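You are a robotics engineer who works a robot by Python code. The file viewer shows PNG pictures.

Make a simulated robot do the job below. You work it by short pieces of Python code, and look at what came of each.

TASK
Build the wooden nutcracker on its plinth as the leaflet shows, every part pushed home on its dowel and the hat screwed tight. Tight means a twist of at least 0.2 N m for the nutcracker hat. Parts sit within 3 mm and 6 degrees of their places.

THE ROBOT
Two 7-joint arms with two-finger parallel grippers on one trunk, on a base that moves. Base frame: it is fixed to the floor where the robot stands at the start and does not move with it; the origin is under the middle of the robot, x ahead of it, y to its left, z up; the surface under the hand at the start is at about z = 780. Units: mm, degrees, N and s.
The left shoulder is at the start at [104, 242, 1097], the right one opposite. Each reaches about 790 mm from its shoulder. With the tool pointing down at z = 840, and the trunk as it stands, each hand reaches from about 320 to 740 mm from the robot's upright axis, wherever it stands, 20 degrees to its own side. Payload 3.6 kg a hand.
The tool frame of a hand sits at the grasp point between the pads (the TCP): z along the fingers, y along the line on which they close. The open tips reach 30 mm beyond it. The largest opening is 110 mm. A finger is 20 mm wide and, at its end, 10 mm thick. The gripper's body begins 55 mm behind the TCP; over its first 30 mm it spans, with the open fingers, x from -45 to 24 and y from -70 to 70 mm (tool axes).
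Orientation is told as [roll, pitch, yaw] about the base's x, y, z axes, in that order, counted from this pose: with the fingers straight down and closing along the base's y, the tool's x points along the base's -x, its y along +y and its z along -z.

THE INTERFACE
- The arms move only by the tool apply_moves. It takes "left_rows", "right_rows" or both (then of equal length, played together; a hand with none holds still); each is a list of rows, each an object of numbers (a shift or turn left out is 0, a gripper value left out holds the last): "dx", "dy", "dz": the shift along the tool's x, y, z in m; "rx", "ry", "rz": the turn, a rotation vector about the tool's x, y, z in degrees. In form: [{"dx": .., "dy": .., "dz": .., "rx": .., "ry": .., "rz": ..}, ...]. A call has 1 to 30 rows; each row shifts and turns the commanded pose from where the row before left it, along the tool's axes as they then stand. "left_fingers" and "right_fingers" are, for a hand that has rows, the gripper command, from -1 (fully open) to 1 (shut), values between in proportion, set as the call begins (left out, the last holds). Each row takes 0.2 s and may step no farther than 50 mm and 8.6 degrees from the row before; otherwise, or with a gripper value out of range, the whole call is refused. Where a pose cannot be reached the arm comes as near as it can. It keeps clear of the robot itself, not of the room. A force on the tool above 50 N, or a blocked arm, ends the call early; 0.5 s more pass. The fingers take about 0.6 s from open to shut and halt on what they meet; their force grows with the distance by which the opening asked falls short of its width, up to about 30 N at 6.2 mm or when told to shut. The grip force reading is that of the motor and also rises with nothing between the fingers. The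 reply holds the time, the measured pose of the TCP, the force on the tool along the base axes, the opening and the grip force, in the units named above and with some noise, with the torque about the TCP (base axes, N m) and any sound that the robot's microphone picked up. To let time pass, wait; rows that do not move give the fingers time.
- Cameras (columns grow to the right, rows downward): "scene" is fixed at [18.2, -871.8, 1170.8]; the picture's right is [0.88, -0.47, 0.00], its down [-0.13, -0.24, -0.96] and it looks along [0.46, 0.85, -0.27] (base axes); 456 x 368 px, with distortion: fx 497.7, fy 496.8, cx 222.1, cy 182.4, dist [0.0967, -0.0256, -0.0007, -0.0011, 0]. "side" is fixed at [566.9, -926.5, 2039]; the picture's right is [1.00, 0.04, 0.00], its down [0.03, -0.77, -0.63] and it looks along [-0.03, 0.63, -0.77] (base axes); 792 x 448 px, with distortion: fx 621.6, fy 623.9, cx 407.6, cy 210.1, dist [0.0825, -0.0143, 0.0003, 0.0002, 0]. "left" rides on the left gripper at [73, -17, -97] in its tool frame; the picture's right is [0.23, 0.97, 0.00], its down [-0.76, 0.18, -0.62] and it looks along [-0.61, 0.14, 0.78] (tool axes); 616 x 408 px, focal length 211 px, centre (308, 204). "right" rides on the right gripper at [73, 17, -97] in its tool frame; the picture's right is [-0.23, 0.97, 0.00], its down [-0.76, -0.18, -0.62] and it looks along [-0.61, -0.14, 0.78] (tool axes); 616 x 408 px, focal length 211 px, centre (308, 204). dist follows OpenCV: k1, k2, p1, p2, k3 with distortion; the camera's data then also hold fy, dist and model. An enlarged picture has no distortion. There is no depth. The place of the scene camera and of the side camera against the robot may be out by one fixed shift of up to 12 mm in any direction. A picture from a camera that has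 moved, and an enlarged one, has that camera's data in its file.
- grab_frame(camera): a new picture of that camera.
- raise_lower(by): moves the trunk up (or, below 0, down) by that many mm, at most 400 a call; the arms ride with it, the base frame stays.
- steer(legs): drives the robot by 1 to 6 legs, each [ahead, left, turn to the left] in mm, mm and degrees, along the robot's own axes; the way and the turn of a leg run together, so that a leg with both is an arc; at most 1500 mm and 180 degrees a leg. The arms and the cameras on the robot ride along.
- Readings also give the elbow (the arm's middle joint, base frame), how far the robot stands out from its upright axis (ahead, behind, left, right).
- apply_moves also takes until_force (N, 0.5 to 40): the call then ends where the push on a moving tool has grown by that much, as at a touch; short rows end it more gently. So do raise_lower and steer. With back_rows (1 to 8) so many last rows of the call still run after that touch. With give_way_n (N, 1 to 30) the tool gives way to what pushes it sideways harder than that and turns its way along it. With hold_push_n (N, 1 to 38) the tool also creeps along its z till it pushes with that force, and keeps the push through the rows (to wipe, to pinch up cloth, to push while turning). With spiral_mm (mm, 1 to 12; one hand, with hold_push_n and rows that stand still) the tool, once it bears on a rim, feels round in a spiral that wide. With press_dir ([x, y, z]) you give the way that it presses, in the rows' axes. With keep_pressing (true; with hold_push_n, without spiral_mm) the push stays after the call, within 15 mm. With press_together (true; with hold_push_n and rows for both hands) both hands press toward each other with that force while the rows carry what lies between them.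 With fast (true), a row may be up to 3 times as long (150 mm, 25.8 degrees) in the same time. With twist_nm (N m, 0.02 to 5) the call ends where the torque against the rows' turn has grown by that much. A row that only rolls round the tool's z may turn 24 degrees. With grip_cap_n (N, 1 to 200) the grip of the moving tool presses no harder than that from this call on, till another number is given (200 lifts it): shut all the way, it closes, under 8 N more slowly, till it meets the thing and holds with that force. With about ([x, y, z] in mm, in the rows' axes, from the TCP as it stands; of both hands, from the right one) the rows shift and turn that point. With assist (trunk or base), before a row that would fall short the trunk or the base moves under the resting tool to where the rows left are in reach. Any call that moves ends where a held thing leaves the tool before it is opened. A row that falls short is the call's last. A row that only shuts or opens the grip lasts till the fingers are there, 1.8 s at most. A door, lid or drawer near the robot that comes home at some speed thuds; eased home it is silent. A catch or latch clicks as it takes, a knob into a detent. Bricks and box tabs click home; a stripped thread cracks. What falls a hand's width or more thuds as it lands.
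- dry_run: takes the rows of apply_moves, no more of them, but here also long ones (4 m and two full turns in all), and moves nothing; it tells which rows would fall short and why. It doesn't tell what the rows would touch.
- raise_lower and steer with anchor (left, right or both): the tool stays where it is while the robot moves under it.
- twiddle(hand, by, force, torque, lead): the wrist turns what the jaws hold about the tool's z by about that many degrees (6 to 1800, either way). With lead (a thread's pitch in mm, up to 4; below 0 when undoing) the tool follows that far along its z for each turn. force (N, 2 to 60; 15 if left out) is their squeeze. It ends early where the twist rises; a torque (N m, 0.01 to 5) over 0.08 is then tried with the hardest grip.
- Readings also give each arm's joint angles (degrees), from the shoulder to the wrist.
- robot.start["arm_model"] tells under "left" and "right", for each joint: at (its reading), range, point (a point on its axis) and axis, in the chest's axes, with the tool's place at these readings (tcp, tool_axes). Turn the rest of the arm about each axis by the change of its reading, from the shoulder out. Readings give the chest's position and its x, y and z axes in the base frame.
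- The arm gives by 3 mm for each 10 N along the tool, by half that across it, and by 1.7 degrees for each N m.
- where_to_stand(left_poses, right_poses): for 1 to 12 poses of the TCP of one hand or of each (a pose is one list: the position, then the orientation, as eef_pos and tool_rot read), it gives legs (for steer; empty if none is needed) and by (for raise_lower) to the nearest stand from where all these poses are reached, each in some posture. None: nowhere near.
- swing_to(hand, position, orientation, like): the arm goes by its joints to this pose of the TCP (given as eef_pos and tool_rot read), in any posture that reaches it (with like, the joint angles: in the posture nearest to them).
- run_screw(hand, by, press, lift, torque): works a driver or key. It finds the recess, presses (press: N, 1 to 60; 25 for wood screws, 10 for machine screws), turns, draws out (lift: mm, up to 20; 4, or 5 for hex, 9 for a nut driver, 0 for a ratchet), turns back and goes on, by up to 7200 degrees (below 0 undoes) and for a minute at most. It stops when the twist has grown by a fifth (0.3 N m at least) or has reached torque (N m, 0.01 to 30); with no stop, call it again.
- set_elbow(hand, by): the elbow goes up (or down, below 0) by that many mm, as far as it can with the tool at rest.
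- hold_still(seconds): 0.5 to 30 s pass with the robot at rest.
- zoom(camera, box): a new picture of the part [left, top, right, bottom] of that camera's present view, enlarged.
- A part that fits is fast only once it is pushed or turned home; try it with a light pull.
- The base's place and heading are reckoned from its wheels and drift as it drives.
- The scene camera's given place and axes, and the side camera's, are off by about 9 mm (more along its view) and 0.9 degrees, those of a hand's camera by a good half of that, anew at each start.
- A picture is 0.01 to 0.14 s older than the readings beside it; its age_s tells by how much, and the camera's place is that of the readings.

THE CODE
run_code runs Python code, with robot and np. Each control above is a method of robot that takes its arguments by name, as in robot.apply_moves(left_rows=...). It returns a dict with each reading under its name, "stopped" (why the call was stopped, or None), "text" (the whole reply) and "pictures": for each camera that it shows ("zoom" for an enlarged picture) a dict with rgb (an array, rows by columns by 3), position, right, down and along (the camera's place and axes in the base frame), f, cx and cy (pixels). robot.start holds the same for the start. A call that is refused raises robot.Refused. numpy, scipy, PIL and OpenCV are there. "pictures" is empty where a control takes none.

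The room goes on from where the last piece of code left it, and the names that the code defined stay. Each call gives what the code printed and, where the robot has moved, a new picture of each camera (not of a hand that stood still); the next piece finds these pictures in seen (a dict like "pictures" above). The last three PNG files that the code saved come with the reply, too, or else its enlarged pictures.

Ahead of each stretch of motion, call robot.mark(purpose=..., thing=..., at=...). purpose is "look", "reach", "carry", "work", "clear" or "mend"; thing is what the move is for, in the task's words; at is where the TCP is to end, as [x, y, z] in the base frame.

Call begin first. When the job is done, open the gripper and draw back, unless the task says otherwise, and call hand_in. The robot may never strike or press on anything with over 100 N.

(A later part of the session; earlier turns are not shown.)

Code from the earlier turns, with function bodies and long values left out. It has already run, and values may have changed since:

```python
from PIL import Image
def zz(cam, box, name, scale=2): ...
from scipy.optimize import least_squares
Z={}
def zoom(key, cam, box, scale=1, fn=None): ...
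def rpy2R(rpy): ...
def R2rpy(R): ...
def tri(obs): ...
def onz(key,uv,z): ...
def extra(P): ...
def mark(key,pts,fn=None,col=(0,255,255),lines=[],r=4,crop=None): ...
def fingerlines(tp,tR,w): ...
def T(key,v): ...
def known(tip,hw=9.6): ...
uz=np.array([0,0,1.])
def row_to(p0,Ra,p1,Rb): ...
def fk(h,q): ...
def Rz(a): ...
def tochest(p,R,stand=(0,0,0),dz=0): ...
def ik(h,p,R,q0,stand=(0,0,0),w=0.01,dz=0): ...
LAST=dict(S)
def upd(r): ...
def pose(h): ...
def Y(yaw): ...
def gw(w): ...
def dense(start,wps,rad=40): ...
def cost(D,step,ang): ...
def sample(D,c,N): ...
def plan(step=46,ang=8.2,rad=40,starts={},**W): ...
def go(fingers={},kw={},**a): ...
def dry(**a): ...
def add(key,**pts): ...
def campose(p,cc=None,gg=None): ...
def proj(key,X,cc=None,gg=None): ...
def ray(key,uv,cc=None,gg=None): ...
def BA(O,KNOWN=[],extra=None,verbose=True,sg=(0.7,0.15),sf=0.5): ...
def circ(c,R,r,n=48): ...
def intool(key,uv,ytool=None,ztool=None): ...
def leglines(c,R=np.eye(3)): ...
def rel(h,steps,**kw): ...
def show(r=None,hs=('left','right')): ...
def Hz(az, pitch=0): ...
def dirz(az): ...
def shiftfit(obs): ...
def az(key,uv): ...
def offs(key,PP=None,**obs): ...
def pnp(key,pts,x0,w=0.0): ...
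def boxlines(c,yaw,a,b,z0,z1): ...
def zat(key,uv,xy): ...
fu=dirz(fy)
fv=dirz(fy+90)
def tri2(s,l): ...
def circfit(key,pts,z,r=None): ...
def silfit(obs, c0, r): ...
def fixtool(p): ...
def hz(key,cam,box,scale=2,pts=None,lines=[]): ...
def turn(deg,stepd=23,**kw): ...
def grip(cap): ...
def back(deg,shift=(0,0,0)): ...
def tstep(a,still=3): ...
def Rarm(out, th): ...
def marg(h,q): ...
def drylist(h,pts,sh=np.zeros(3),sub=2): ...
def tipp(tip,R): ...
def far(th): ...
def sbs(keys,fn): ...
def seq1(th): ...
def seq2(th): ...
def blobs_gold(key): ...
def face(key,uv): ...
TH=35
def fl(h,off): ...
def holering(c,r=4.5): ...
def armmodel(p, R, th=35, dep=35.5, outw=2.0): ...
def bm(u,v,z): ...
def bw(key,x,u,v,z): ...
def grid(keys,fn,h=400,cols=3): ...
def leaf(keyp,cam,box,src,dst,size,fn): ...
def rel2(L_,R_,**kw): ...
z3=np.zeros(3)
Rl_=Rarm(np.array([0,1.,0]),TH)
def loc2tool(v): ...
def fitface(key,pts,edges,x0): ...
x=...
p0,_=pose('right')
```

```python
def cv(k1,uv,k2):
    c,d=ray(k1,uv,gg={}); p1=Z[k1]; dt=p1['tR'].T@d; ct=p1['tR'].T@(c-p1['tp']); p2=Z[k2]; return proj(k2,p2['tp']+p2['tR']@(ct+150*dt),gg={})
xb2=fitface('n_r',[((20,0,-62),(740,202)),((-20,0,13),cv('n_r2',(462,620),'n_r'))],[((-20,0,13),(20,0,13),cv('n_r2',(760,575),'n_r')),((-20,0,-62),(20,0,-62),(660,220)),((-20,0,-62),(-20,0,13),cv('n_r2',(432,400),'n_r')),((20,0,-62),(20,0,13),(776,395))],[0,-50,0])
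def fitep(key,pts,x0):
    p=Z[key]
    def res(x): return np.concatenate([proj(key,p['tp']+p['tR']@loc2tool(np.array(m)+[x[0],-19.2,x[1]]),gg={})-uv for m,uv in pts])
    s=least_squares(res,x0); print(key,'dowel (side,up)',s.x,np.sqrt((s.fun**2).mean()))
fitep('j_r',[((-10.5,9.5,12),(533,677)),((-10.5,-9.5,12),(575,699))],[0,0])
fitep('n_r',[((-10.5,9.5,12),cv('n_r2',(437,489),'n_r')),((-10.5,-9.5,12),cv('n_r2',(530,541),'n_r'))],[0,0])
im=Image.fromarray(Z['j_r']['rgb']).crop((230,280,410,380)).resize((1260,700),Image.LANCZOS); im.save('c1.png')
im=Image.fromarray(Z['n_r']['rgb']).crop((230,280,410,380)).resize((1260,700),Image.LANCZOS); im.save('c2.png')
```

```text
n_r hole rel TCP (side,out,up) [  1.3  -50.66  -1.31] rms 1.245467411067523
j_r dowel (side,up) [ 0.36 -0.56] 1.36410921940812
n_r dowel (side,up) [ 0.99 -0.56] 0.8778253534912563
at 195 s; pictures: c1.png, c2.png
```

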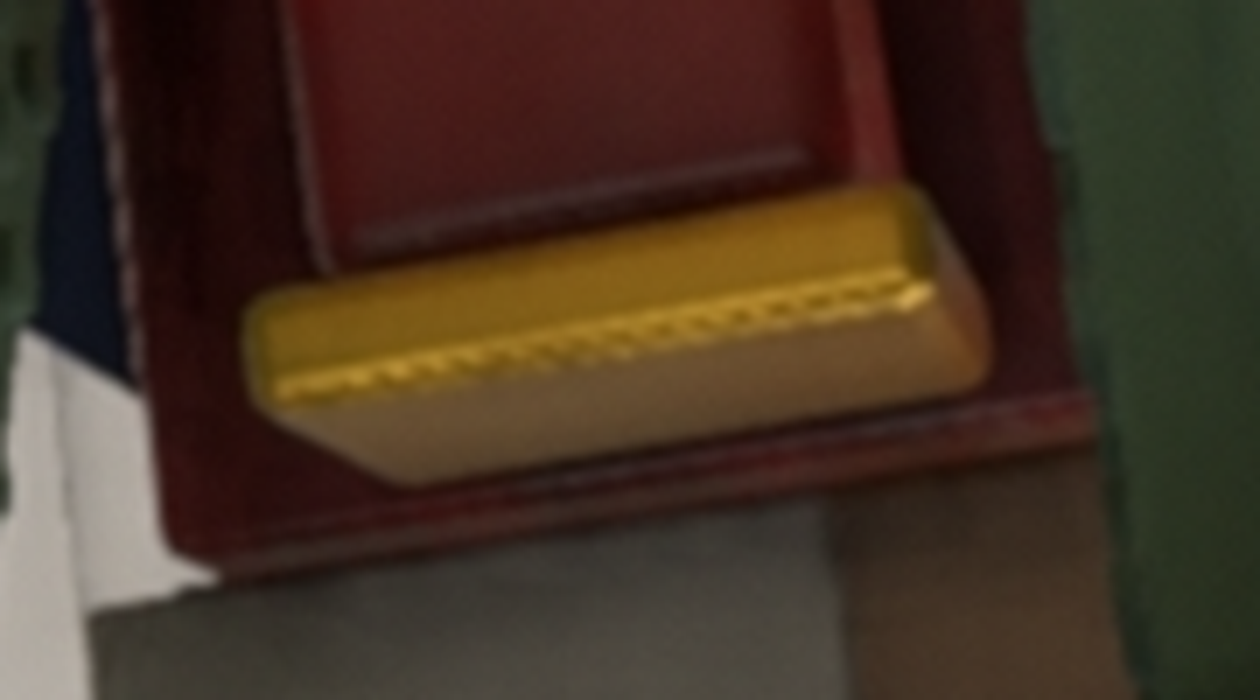

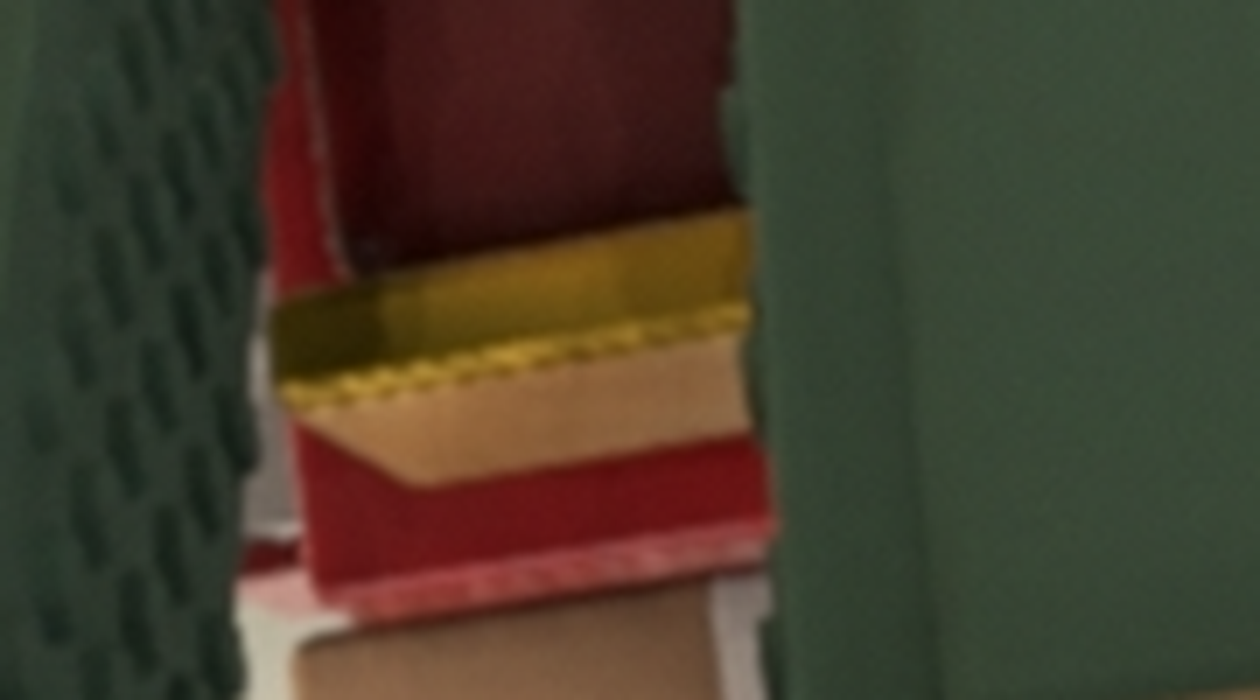

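```python
r=rel('right',[1.0*fu-0.35*uz+0.5*fv,-1.5*fv,-2*fv]+[-3*fv]*5+[-2*fv]*3,until_force=6)
print('moved (u,v,z)',np.array([fu,fv,uz])@(pose('right')[0]-p0)); show(None,['left'])
hz('n_l','left',[260,90,460,290],2)
hz('n_r','right',[260,115,360,255],2);
```

```text
STOPPED: stopped in row 5 (right hand): the force on the tool changed by as much as was asked; the commanded pose now lies on the row's line, as far along as the tool got
  >> stops so far: 1
right [741.3, 342.6, 944.5] [-0.2, -34.9, -100.5] F [0.2, 0.4, 0.0] T [-0.01, -0.02, 0.03] w 16.5 30.0 q [117, 1, -117, 59, -131, 135, -79]
moved (u,v,z) [-0.15 -8.98 -0.3 ]
left [686.4, 273.1, 898.8] [146.7, -89.7, -157.3] F [0.8, -1.6, -1.0] T [0.05, 0.0, -0.01] w 59.7 29.8 q [63, -15, -90, 77, -10, -97, 119]
at 197 s; pictures: scene, left, side, n_l.png, n_r.png
```

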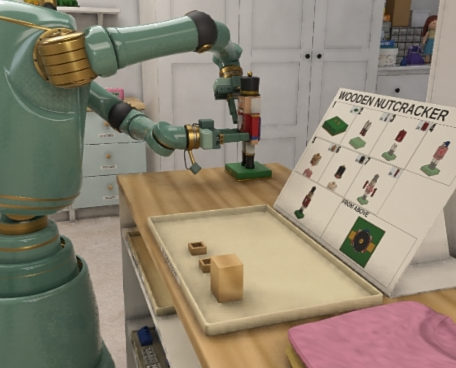

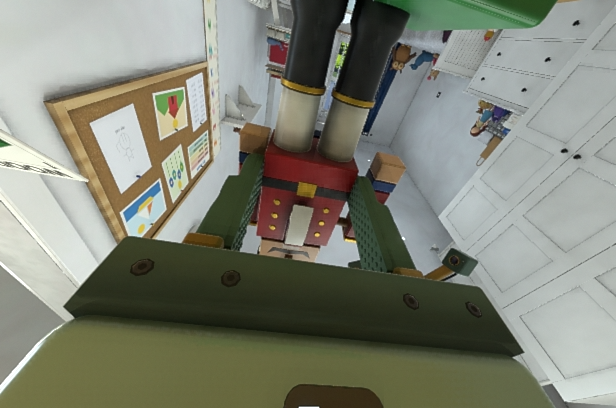

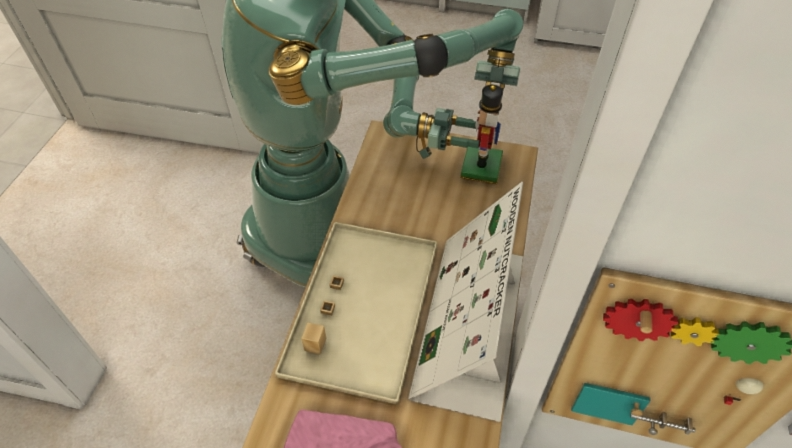

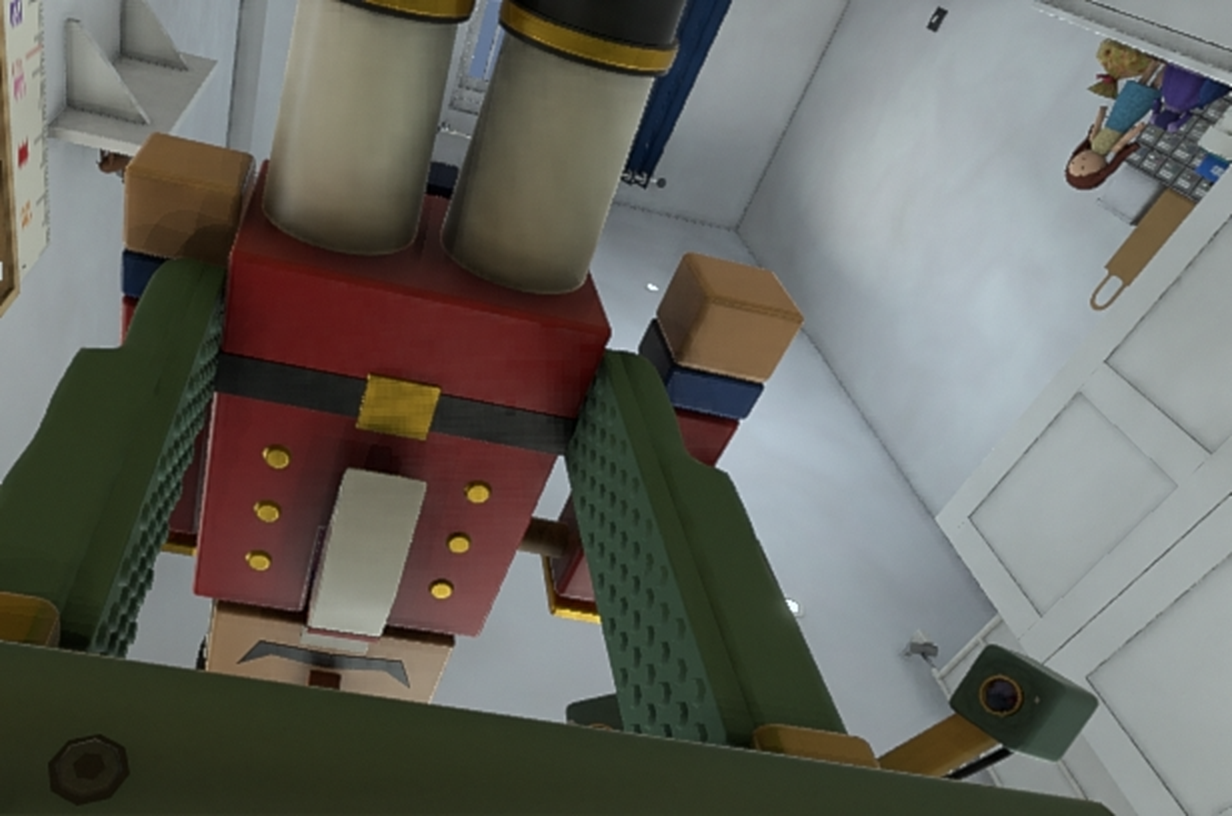

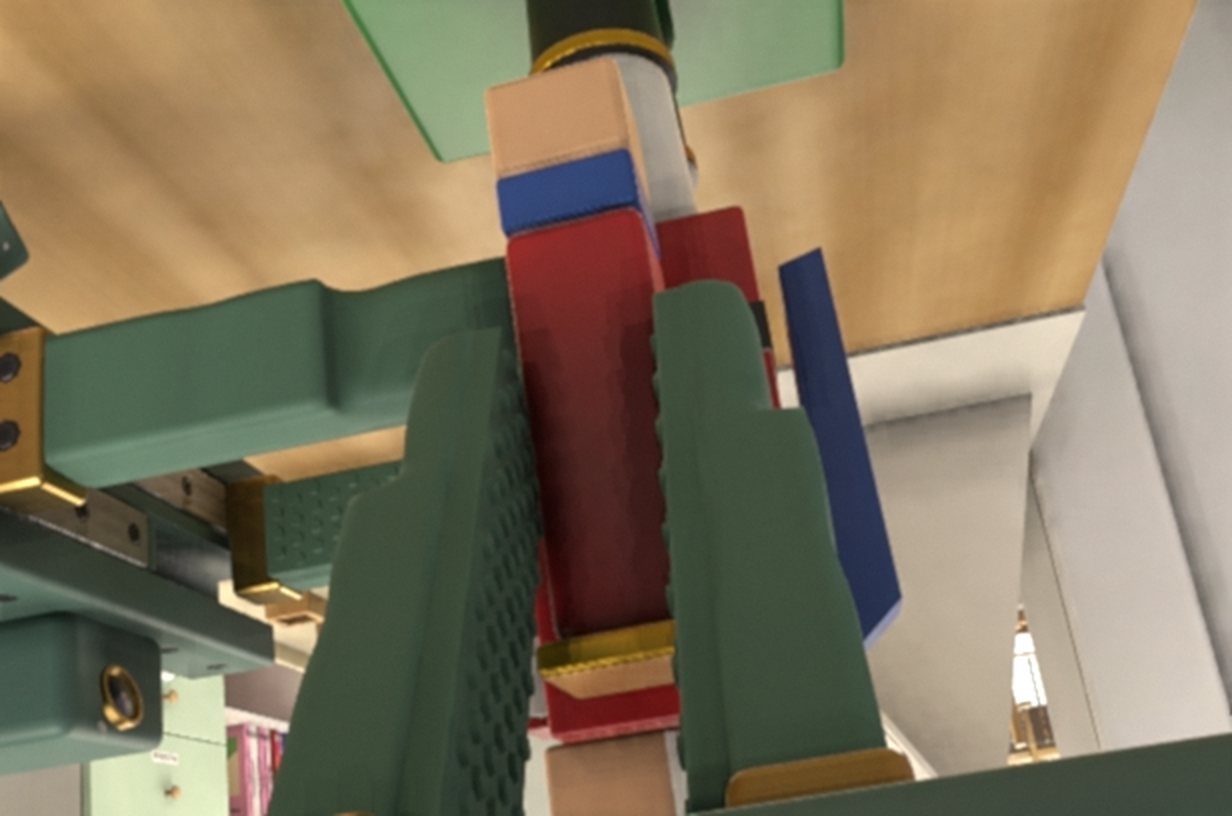

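```python
hz('o_r0','right',[270,195,350,255],2); hz('o_l0','left',[325,190,405,260],2)
robot.mark(purpose='mend',thing='second arm: its dowel met the rim of the hole',at=[float(v) for v in pose('right')[0]+1.5*fv])
r=rel('right',[1.5*fv,1.1*fu+0.9*uz,z3])
print('moved (u,v,z)',np.array([fu,fv,uz])@(pose('right')[0]-p0)); show(None,['left'])
hz('o_r1','right',[270,195,350,255],2); hz('o_l1','left',[325,190,405,260],2)
hz('o_r','right',[260,115,360,255],2)
sbs(['o_r0','o_r1'],'c1.png'); sbs(['o_l0','o_l1'],'c2.png'); Image.fromarray(Z['o_r']['rgb']).resize((1232,816),Image.LANCZOS).save('c3.png')
```

```text
>> stops so far: 1
right [741.8, 343.4, 944.5] [-0.2, -34.9, -100.6] F [0.0, -0.3, -0.4] T [-0.03, -0.03, 0.02] w 16.5 29.8 q [117, 0, -117, 58, -131, 135, -79]
moved (u,v,z) [ 0.2 -8.1 -0.3]
left [686.4, 273.3, 898.8] [178.6, -89.8, 170.9] F [2.0, -0.2, -1.6] T [0.02, 0.07, 0.01] w 59.7 30.3 q [63, -15, -90, 77, -10, -97, 119]
at 198 s; pictures: scene, left, side, c1.png, c2.png, c3.png
```

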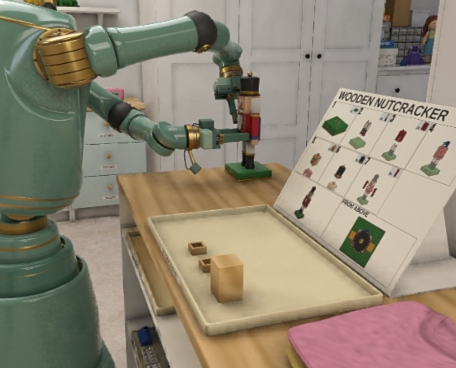

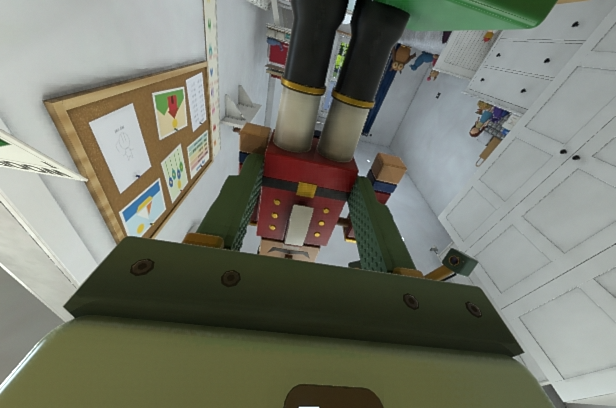

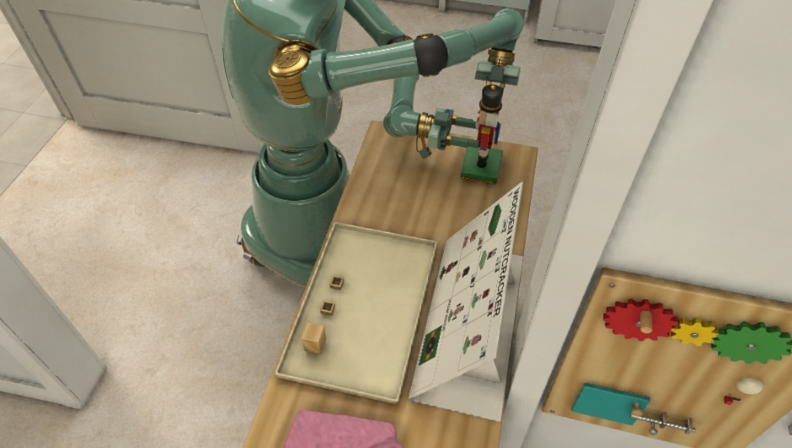

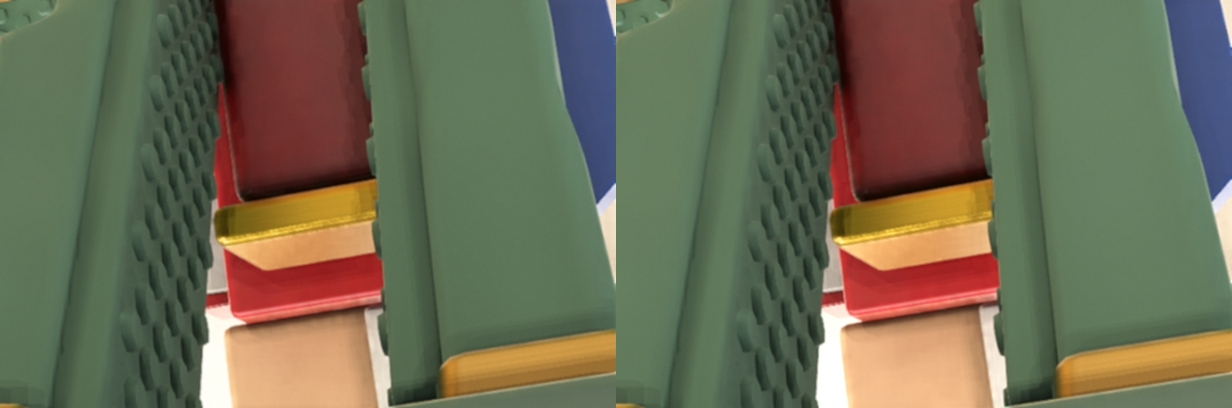

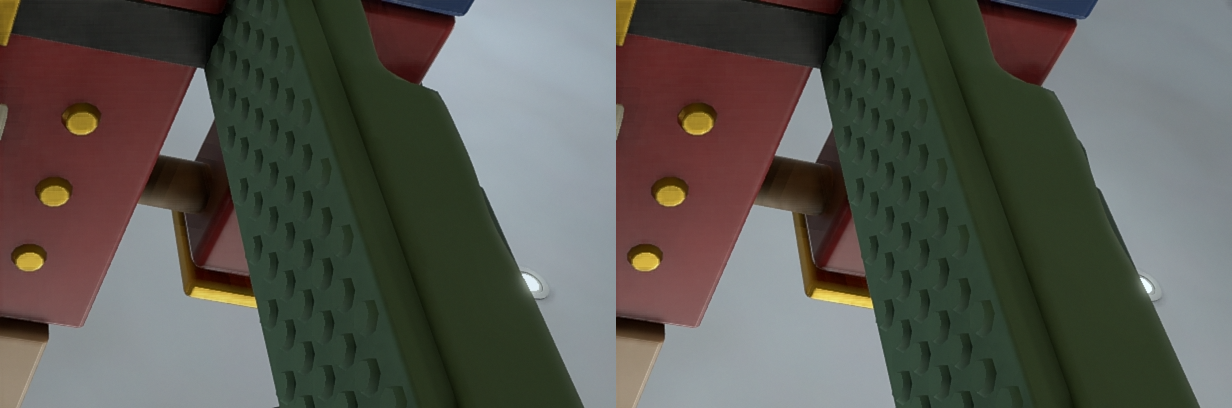

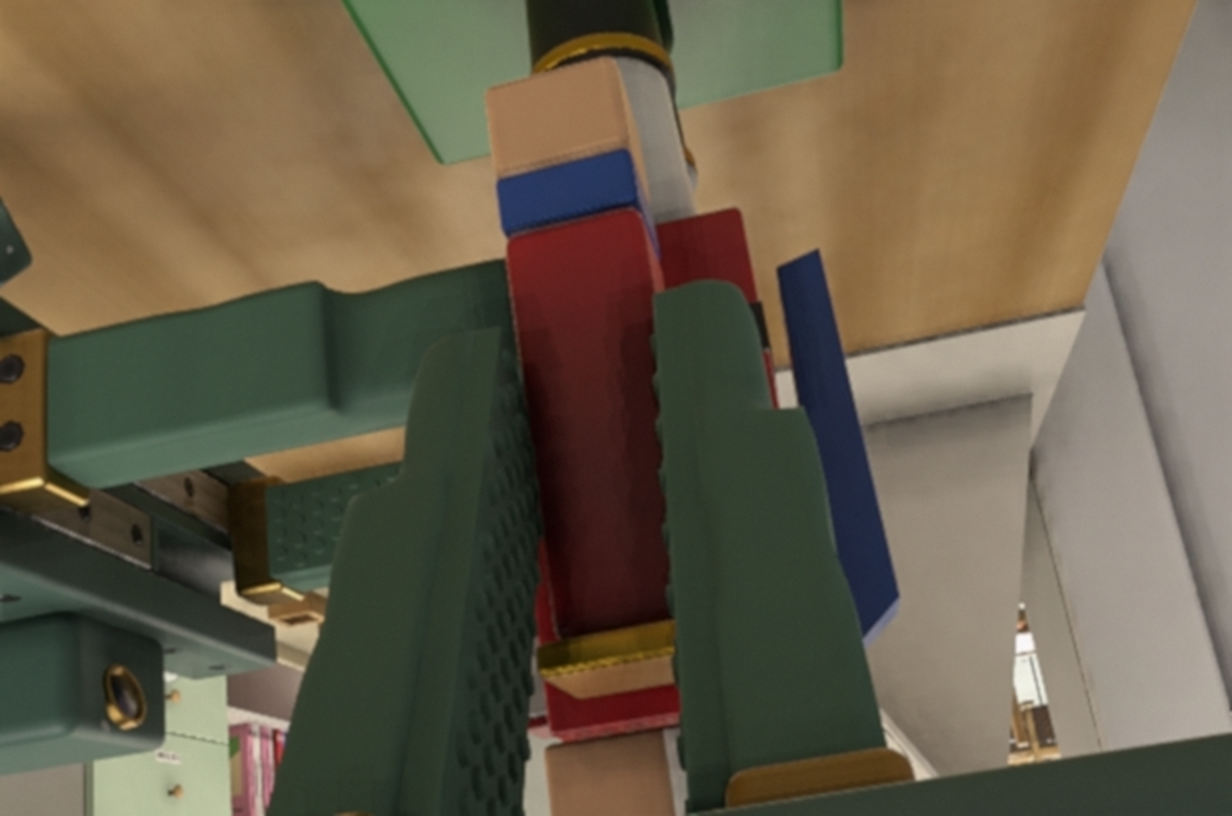

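```python
r=rel('right',[0.8*fu+0.6*uz])
p,R=pose('right'); pd=R.T@(-fv)
robot.mark(purpose='work',thing='second arm: push its dowel into the body',at=[float(v) for v in p-19*fv])
r=upd(robot.apply_moves(right_rows=[{}]*3,hold_push_n=10,spiral_mm=2.5,press_dir=[float(v) for v in pd])); show(r)
print('moved (u,v,z)',np.array([fu,fv,uz])@(pose('right')[0]-p0))
hz('n_l','left',[260,90,460,290],2)
hz('n_r','right',[260,115,360,255],2);
```

```text
>> stops so far: 1
right [743.1, 342.7, 945.0] [-0.3, -34.9, -100.6] F [0.5, 0.3, 0.4] T [0.01, -0.01, 0.03] w 16.5 30.0 q [117, 0, -117, 58, -130, 135, -79]
  >> the right tool went since the first touch: [-2.6, -2.3, 1.7]
  >> stops so far: 1
left [684.8, 271.6, 897.5] [131.2, -89.2, -142.4] F [0.3, -5.4, -1.9] T [0.32, -0.14, -0.23] w 59.7 30.0 q [64, -15, -91, 77, -11, -97, 118]
right [736.4, 322.4, 947.6] [0.5, -33.1, -101.6] F [3.3, 8.4, 0.3] T [0.05, 0.04, 0.13] w 16.5 29.8 q [118, 6, -116, 65, -129, 132, -74]
moved (u,v,z) [ -1.25 -29.74   2.8 ]
at 216 s; pictures: scene, right, left, side, n_l.png, n_r.png
```

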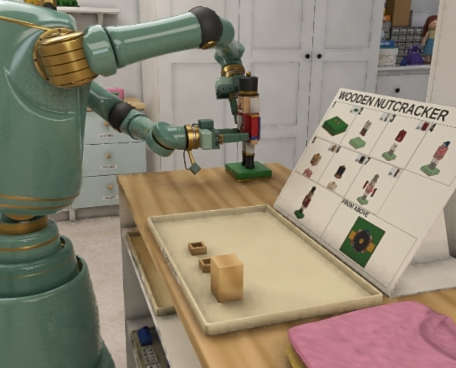

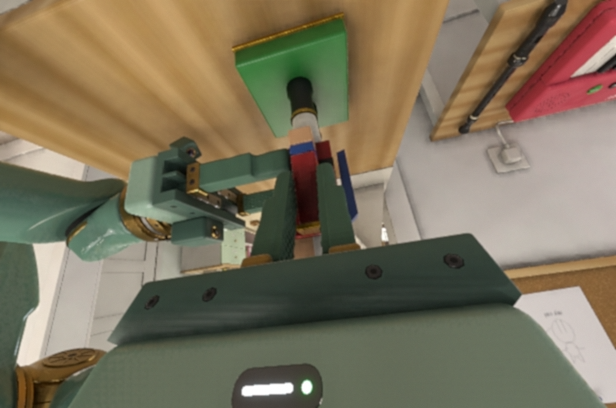

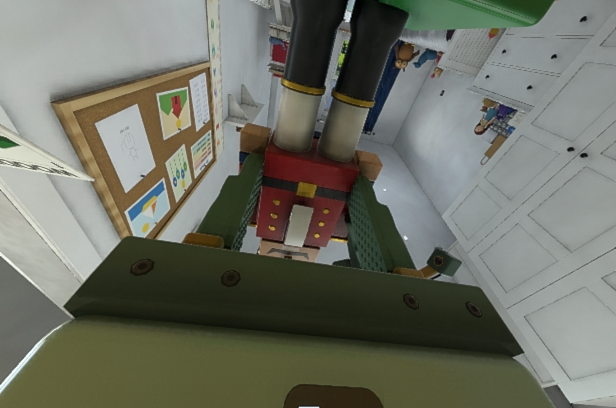

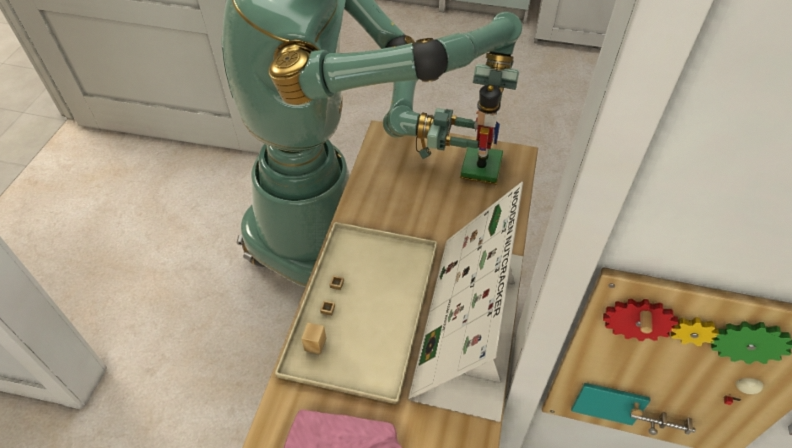

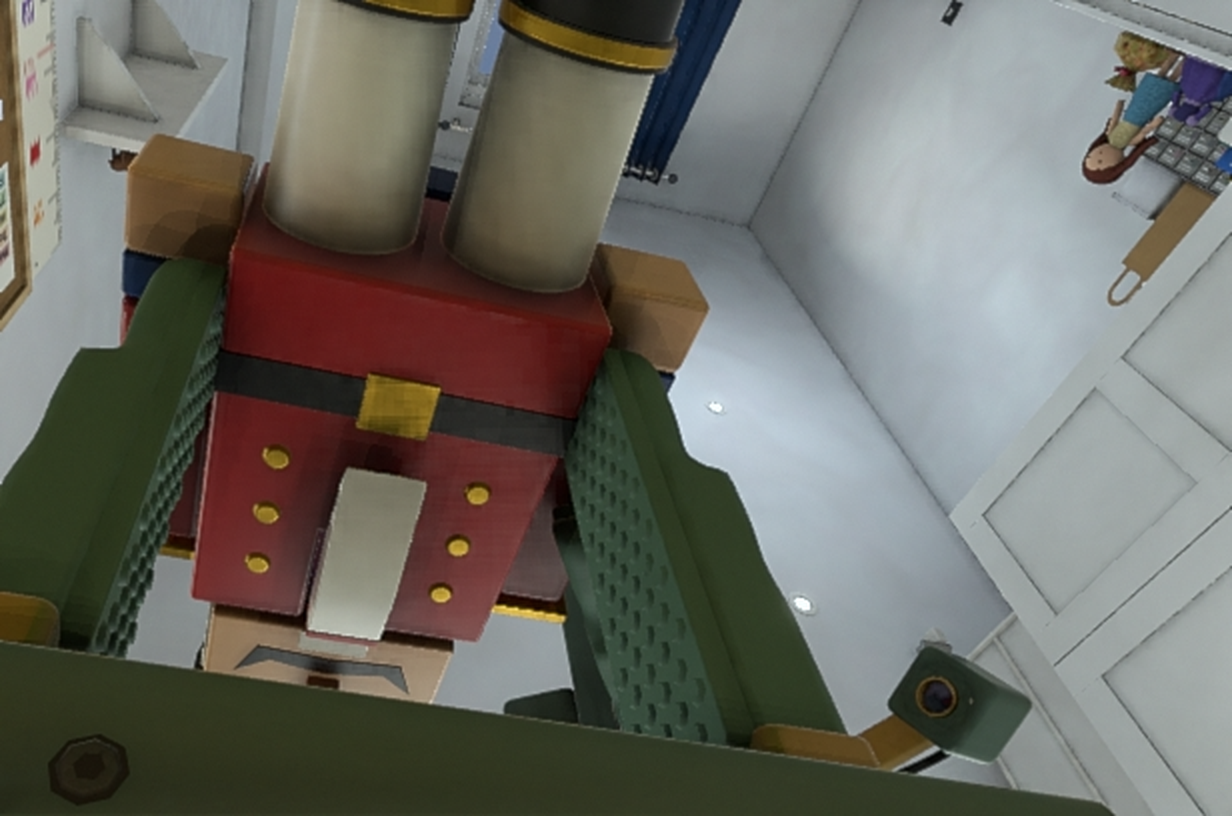

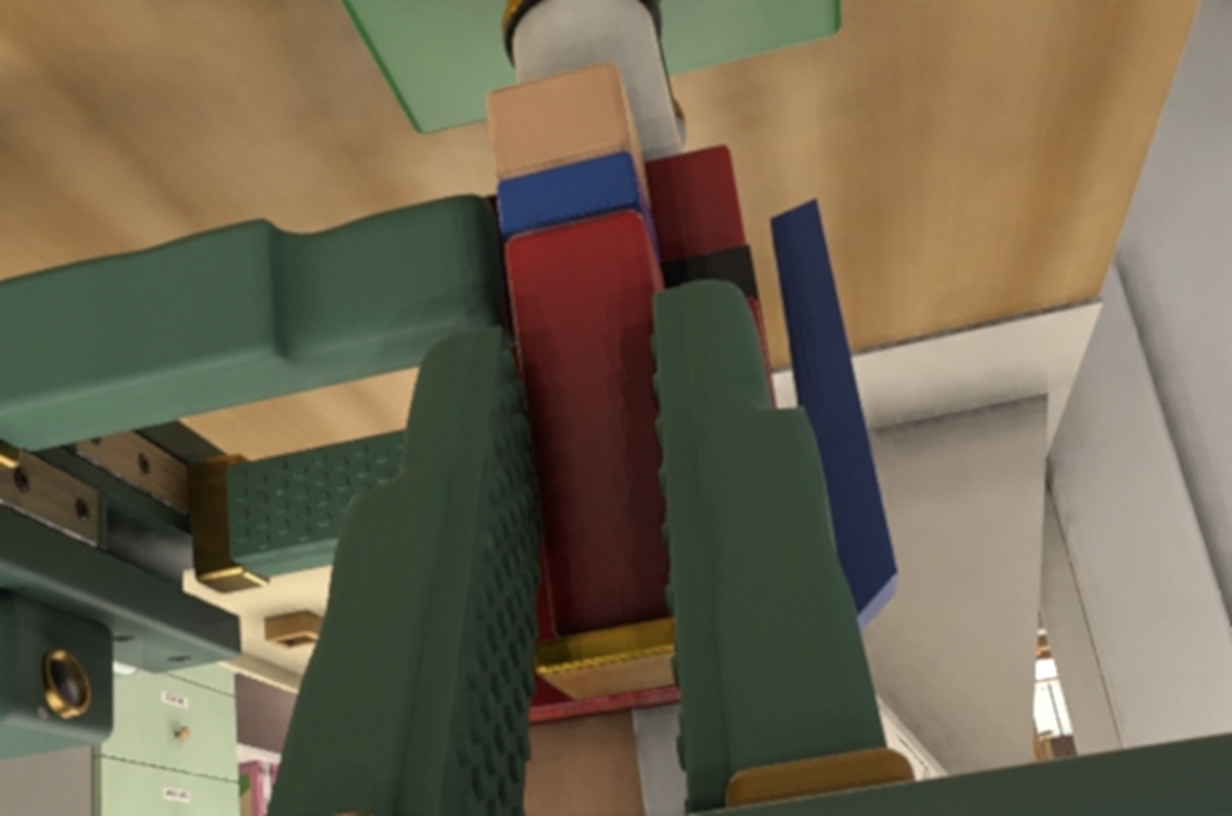

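```python
r=rel2([1.5*fv]*4+[z3]*3,[-0.8*fv+0.15*fu-0.2*uz]*4+[z3]*3)
hz('n_l','left',[230,90,430,290],2)
hz('j_sc','scene',[218,70,293,190],2);
```

```text
>> stops so far: 1
left [684.1, 273.3, 899.1] [117.6, -89.1, -129.7] F [-1.1, -17.8, -1.1] T [0.45, -0.18, -0.49] w 59.7 30.2 q [64, -14, -91, 78, -10, -96, 118]
right [736.9, 323.8, 948.2] [0.7, -32.8, -101.9] F [4.6, 17.6, 2.3] T [0.23, 0.02, -0.1] w 16.6 30.2 q [118, 6, -116, 66, -129, 132, -74]
['left_mean force: [-2.34, -17.97, -1.92]', 'right_mean force: [5.56, 17.5, 2.84]']
at 218 s; pictures: scene, left, side, n_l.png, j_sc.png
```

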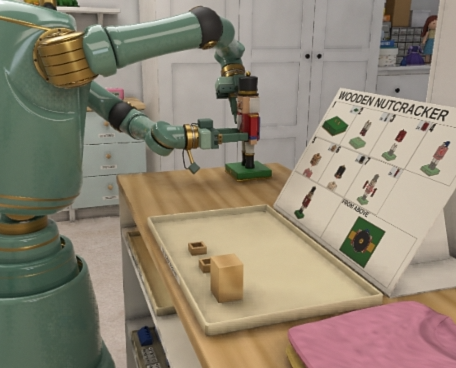

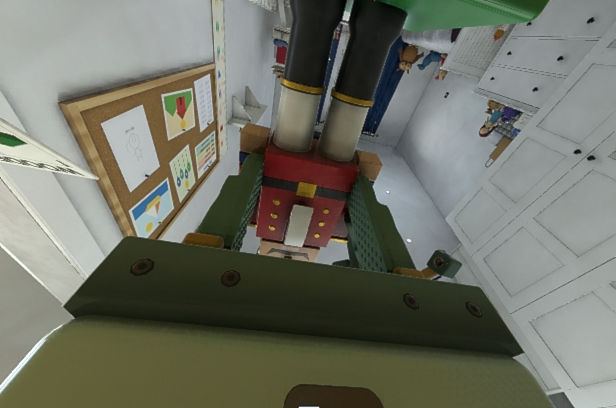

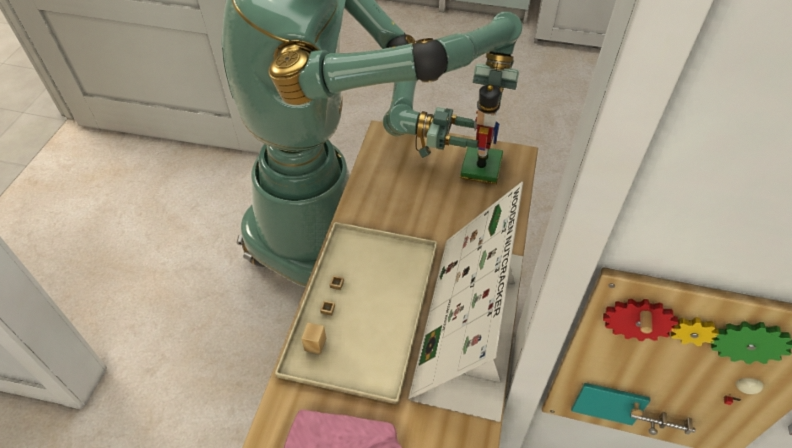

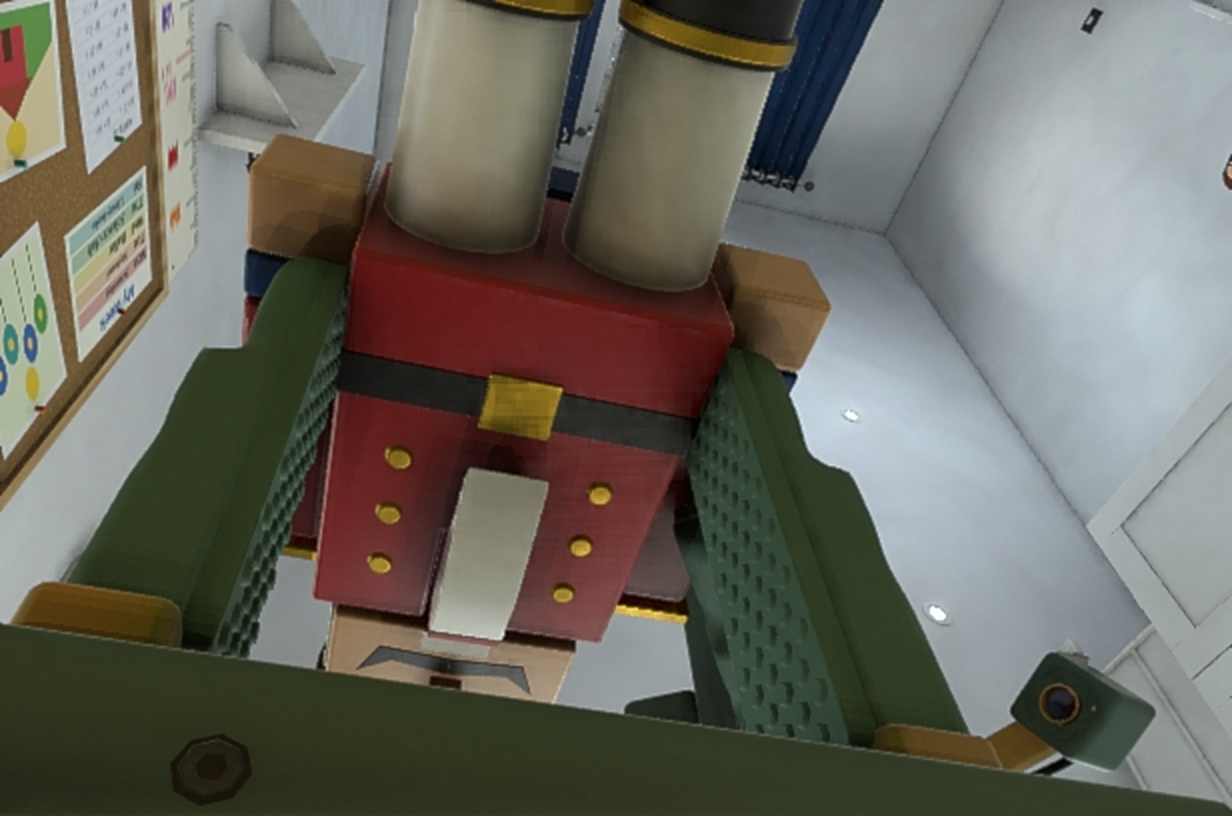

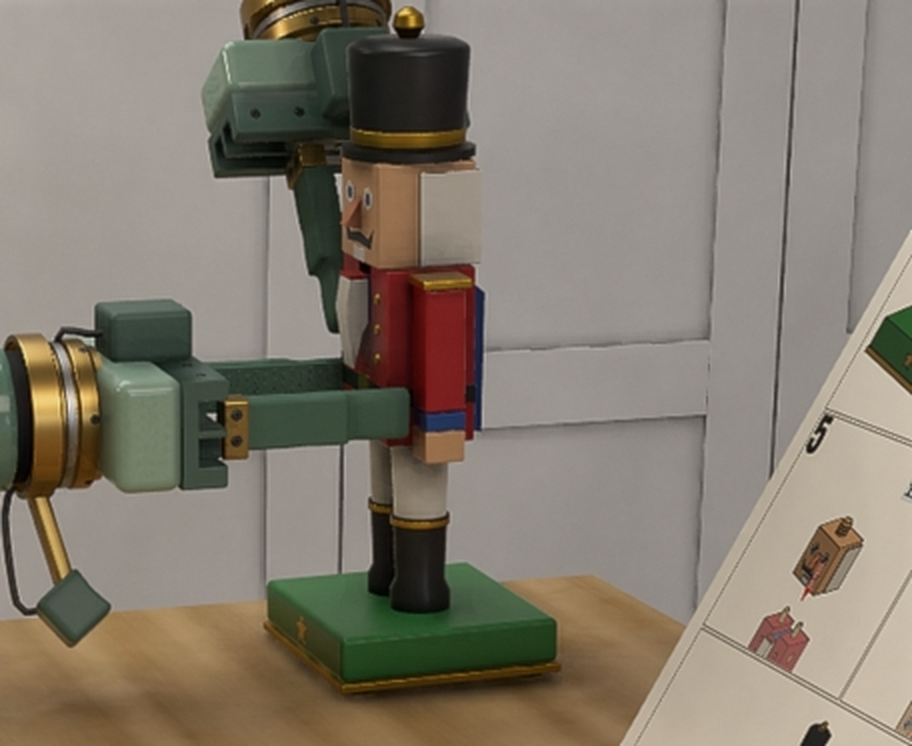

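```python
r=rel2([-2.1*fv+0.3*fu-0.2*uz]*3,[2.35*fv+0.5*fu-0.4*uz]*3)
robot.mark(purpose='clear',thing='second arm',at=[float(v) for v in pose('right')[0]-60*pose('right')[1][:,2]])
if abs(LAST['right_ft_force'][1])<5:
    r=upd(robot.apply_moves(right_rows=[{}],right_fingers=gw(32))); show(r)
hz('n_l','left',[230,90,430,290],2)
hz('n_r','right',[260,115,360,255],2)
hz('j_sc','scene',[218,70,293,190],2);
```

```text
>> stops so far: 1
left [685.3, 272.2, 898.3] [169.9, -89.9, 179.3] F [-2.1, -2.5, -0.7] T [0.07, 0.04, -0.13] w 59.7 29.8 q [63, -15, -90, 77, -11, -97, 118]
right [738.9, 324.1, 946.3] [0.9, -33.5, -102.1] F [-0.1, 1.9, 0.9] T [-0.07, -0.01, 0.06] w 16.6 29.8 q [118, 5, -116, 64, -129, 132, -74]
[]
  >> stops so far: 1
left [685.6, 272.3, 898.3] [-171.0, -89.9, 160.3] F [-2.1, -2.0, -0.1] T [-0.01, 0.09, -0.09] w 59.7 29.6 q [63, -15, -90, 77, -11, -97, 119]
right [738.5, 322.5, 944.5] [0.9, -33.5, -102.0] F [-0.2, 1.1, -0.7] T [0.0, -0.03, -0.02] w 31.6 0.0 q [118, 5, -116, 64, -129, 132, -74]
at 219 s; pictures: scene, right, left, side, n_l.png, n_r.png, j_sc.png
```

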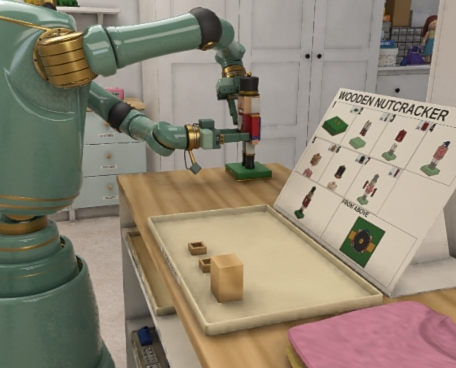

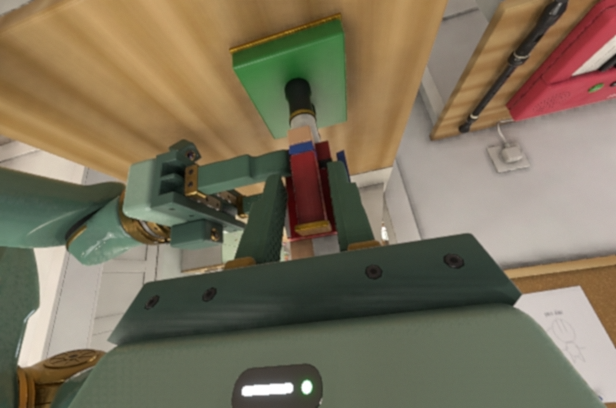

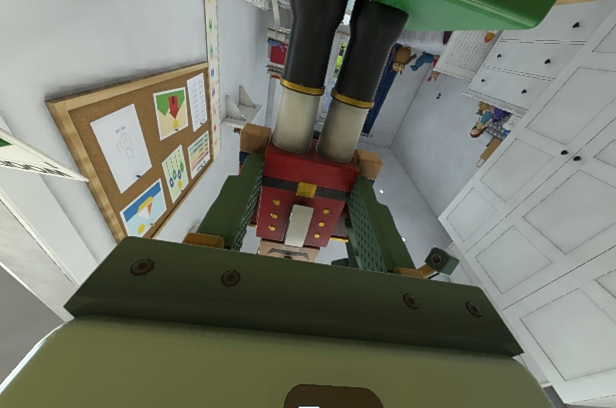

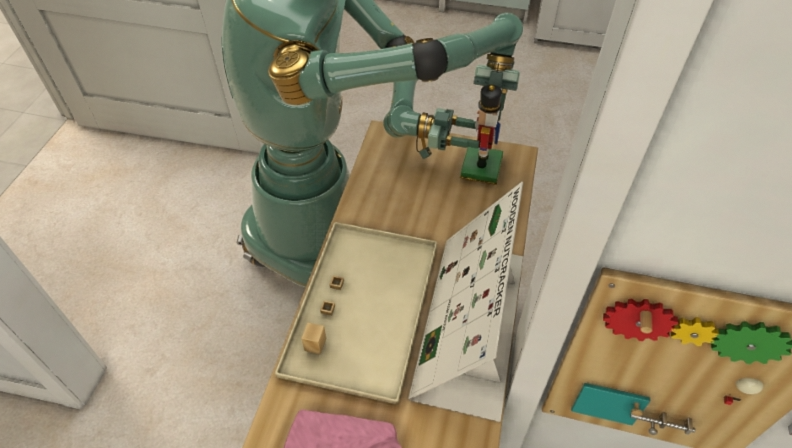

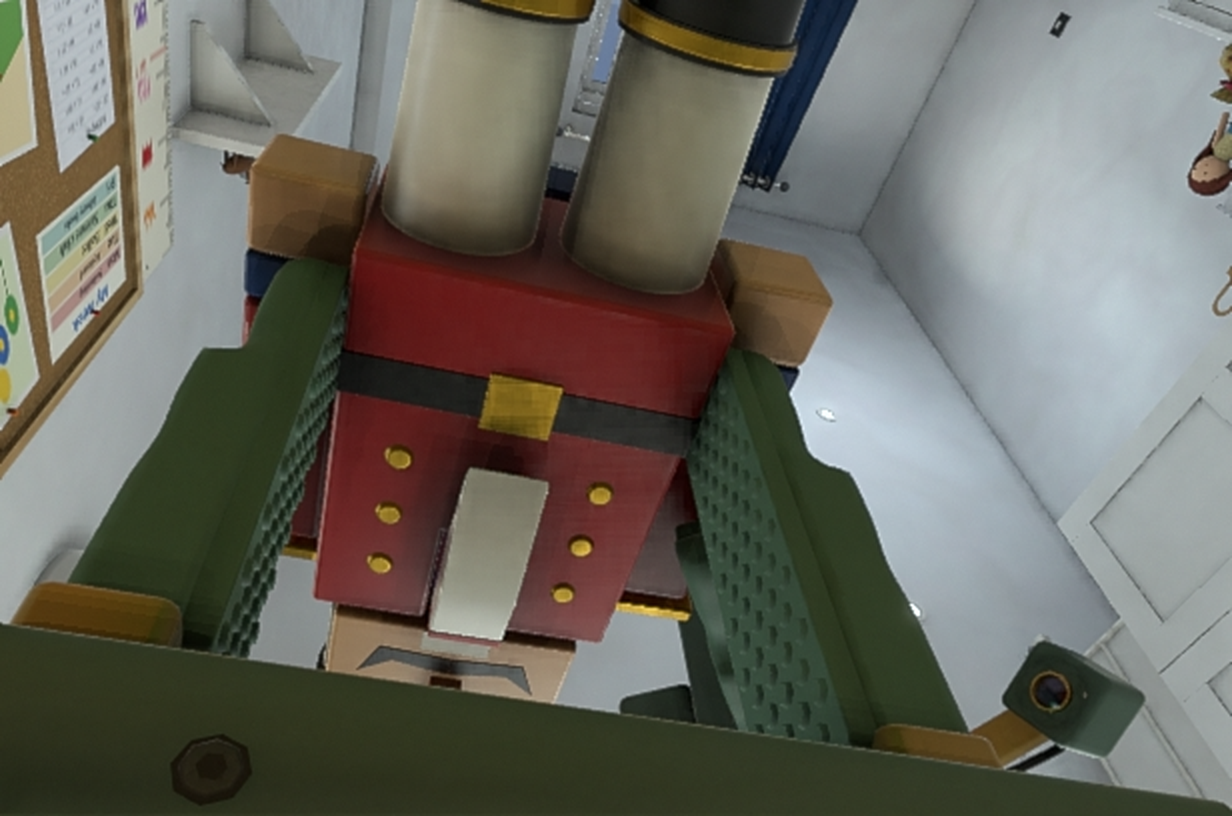

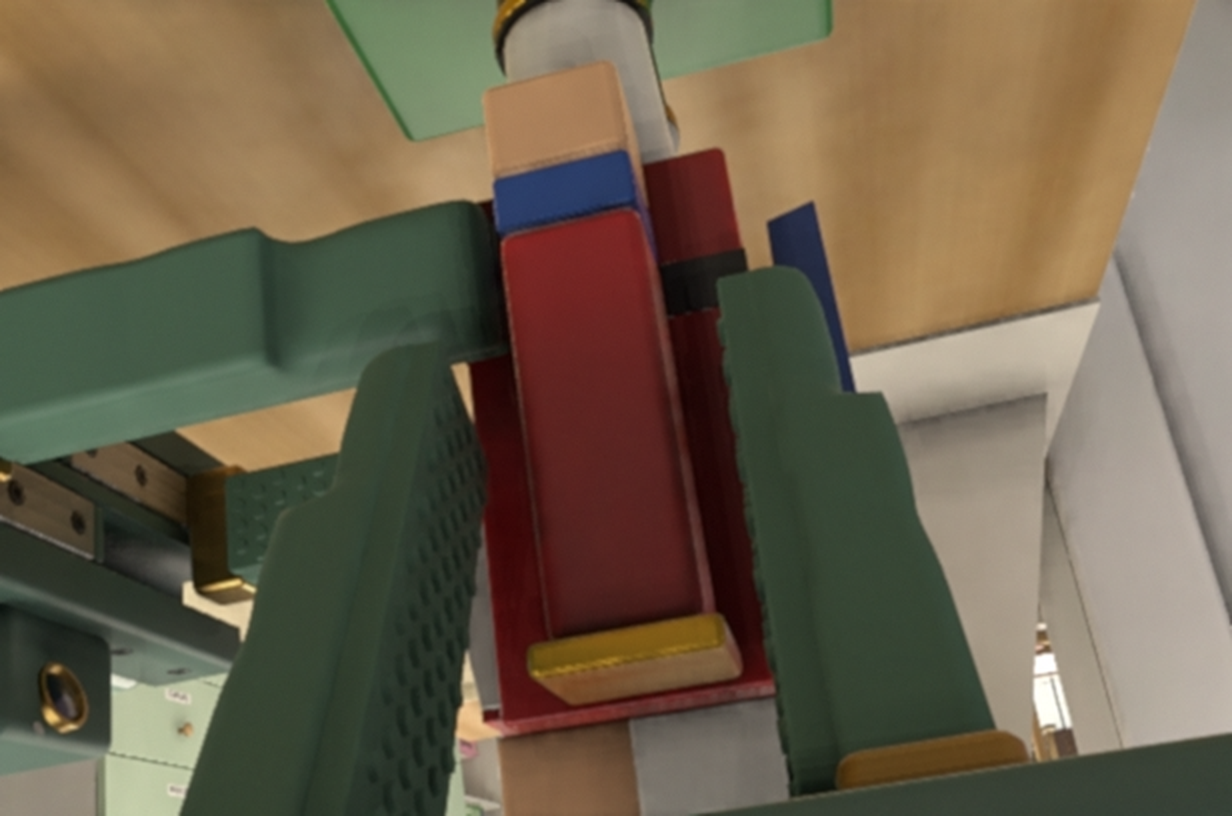

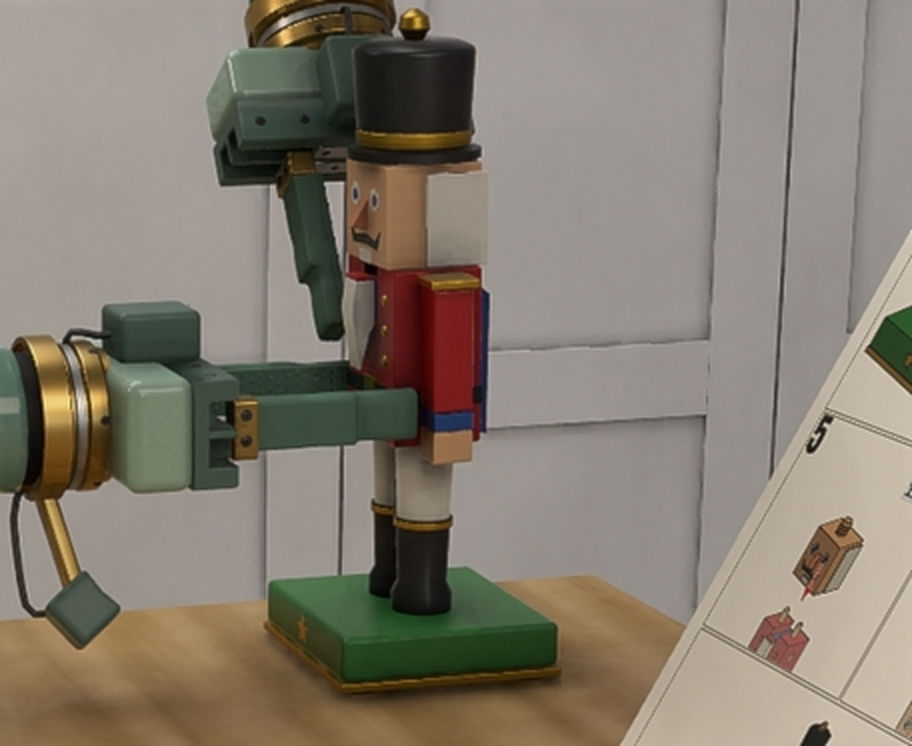

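```python
pl,Rl=pose('left')
robot.mark(purpose='clear',thing='nutcracker body',at=[float(v) for v in pl-90*Rl[:,2]])
r=upd(robot.apply_moves(left_rows=[{}],left_fingers=gw(76))); show(r)
hz('q_l','left',[230,90,430,290],2)
hz('q_r','right',[260,115,360,255],2)
hz('q_sc','scene',[218,70,293,190],2);
```

```text
>> stops so far: 1
left [686.3, 272.6, 897.4] [-171.5, -89.9, 160.7] F [0.0, 0.3, -0.2] T [-0.04, 0.02, 0.01] w 75.9 0.0 q [63, -15, -90, 77, -11, -97, 118]
right [738.7, 322.9, 944.5] [0.9, -33.5, -102.0] F [-0.4, 0.2, 0.9] T [0.0, -0.02, 0.01] w 31.6 0.1 q [118, 5, -116, 64, -129, 132, -74]
at 220 s; pictures: scene, left, side, q_l.png, q_r.png, q_sc.png
```

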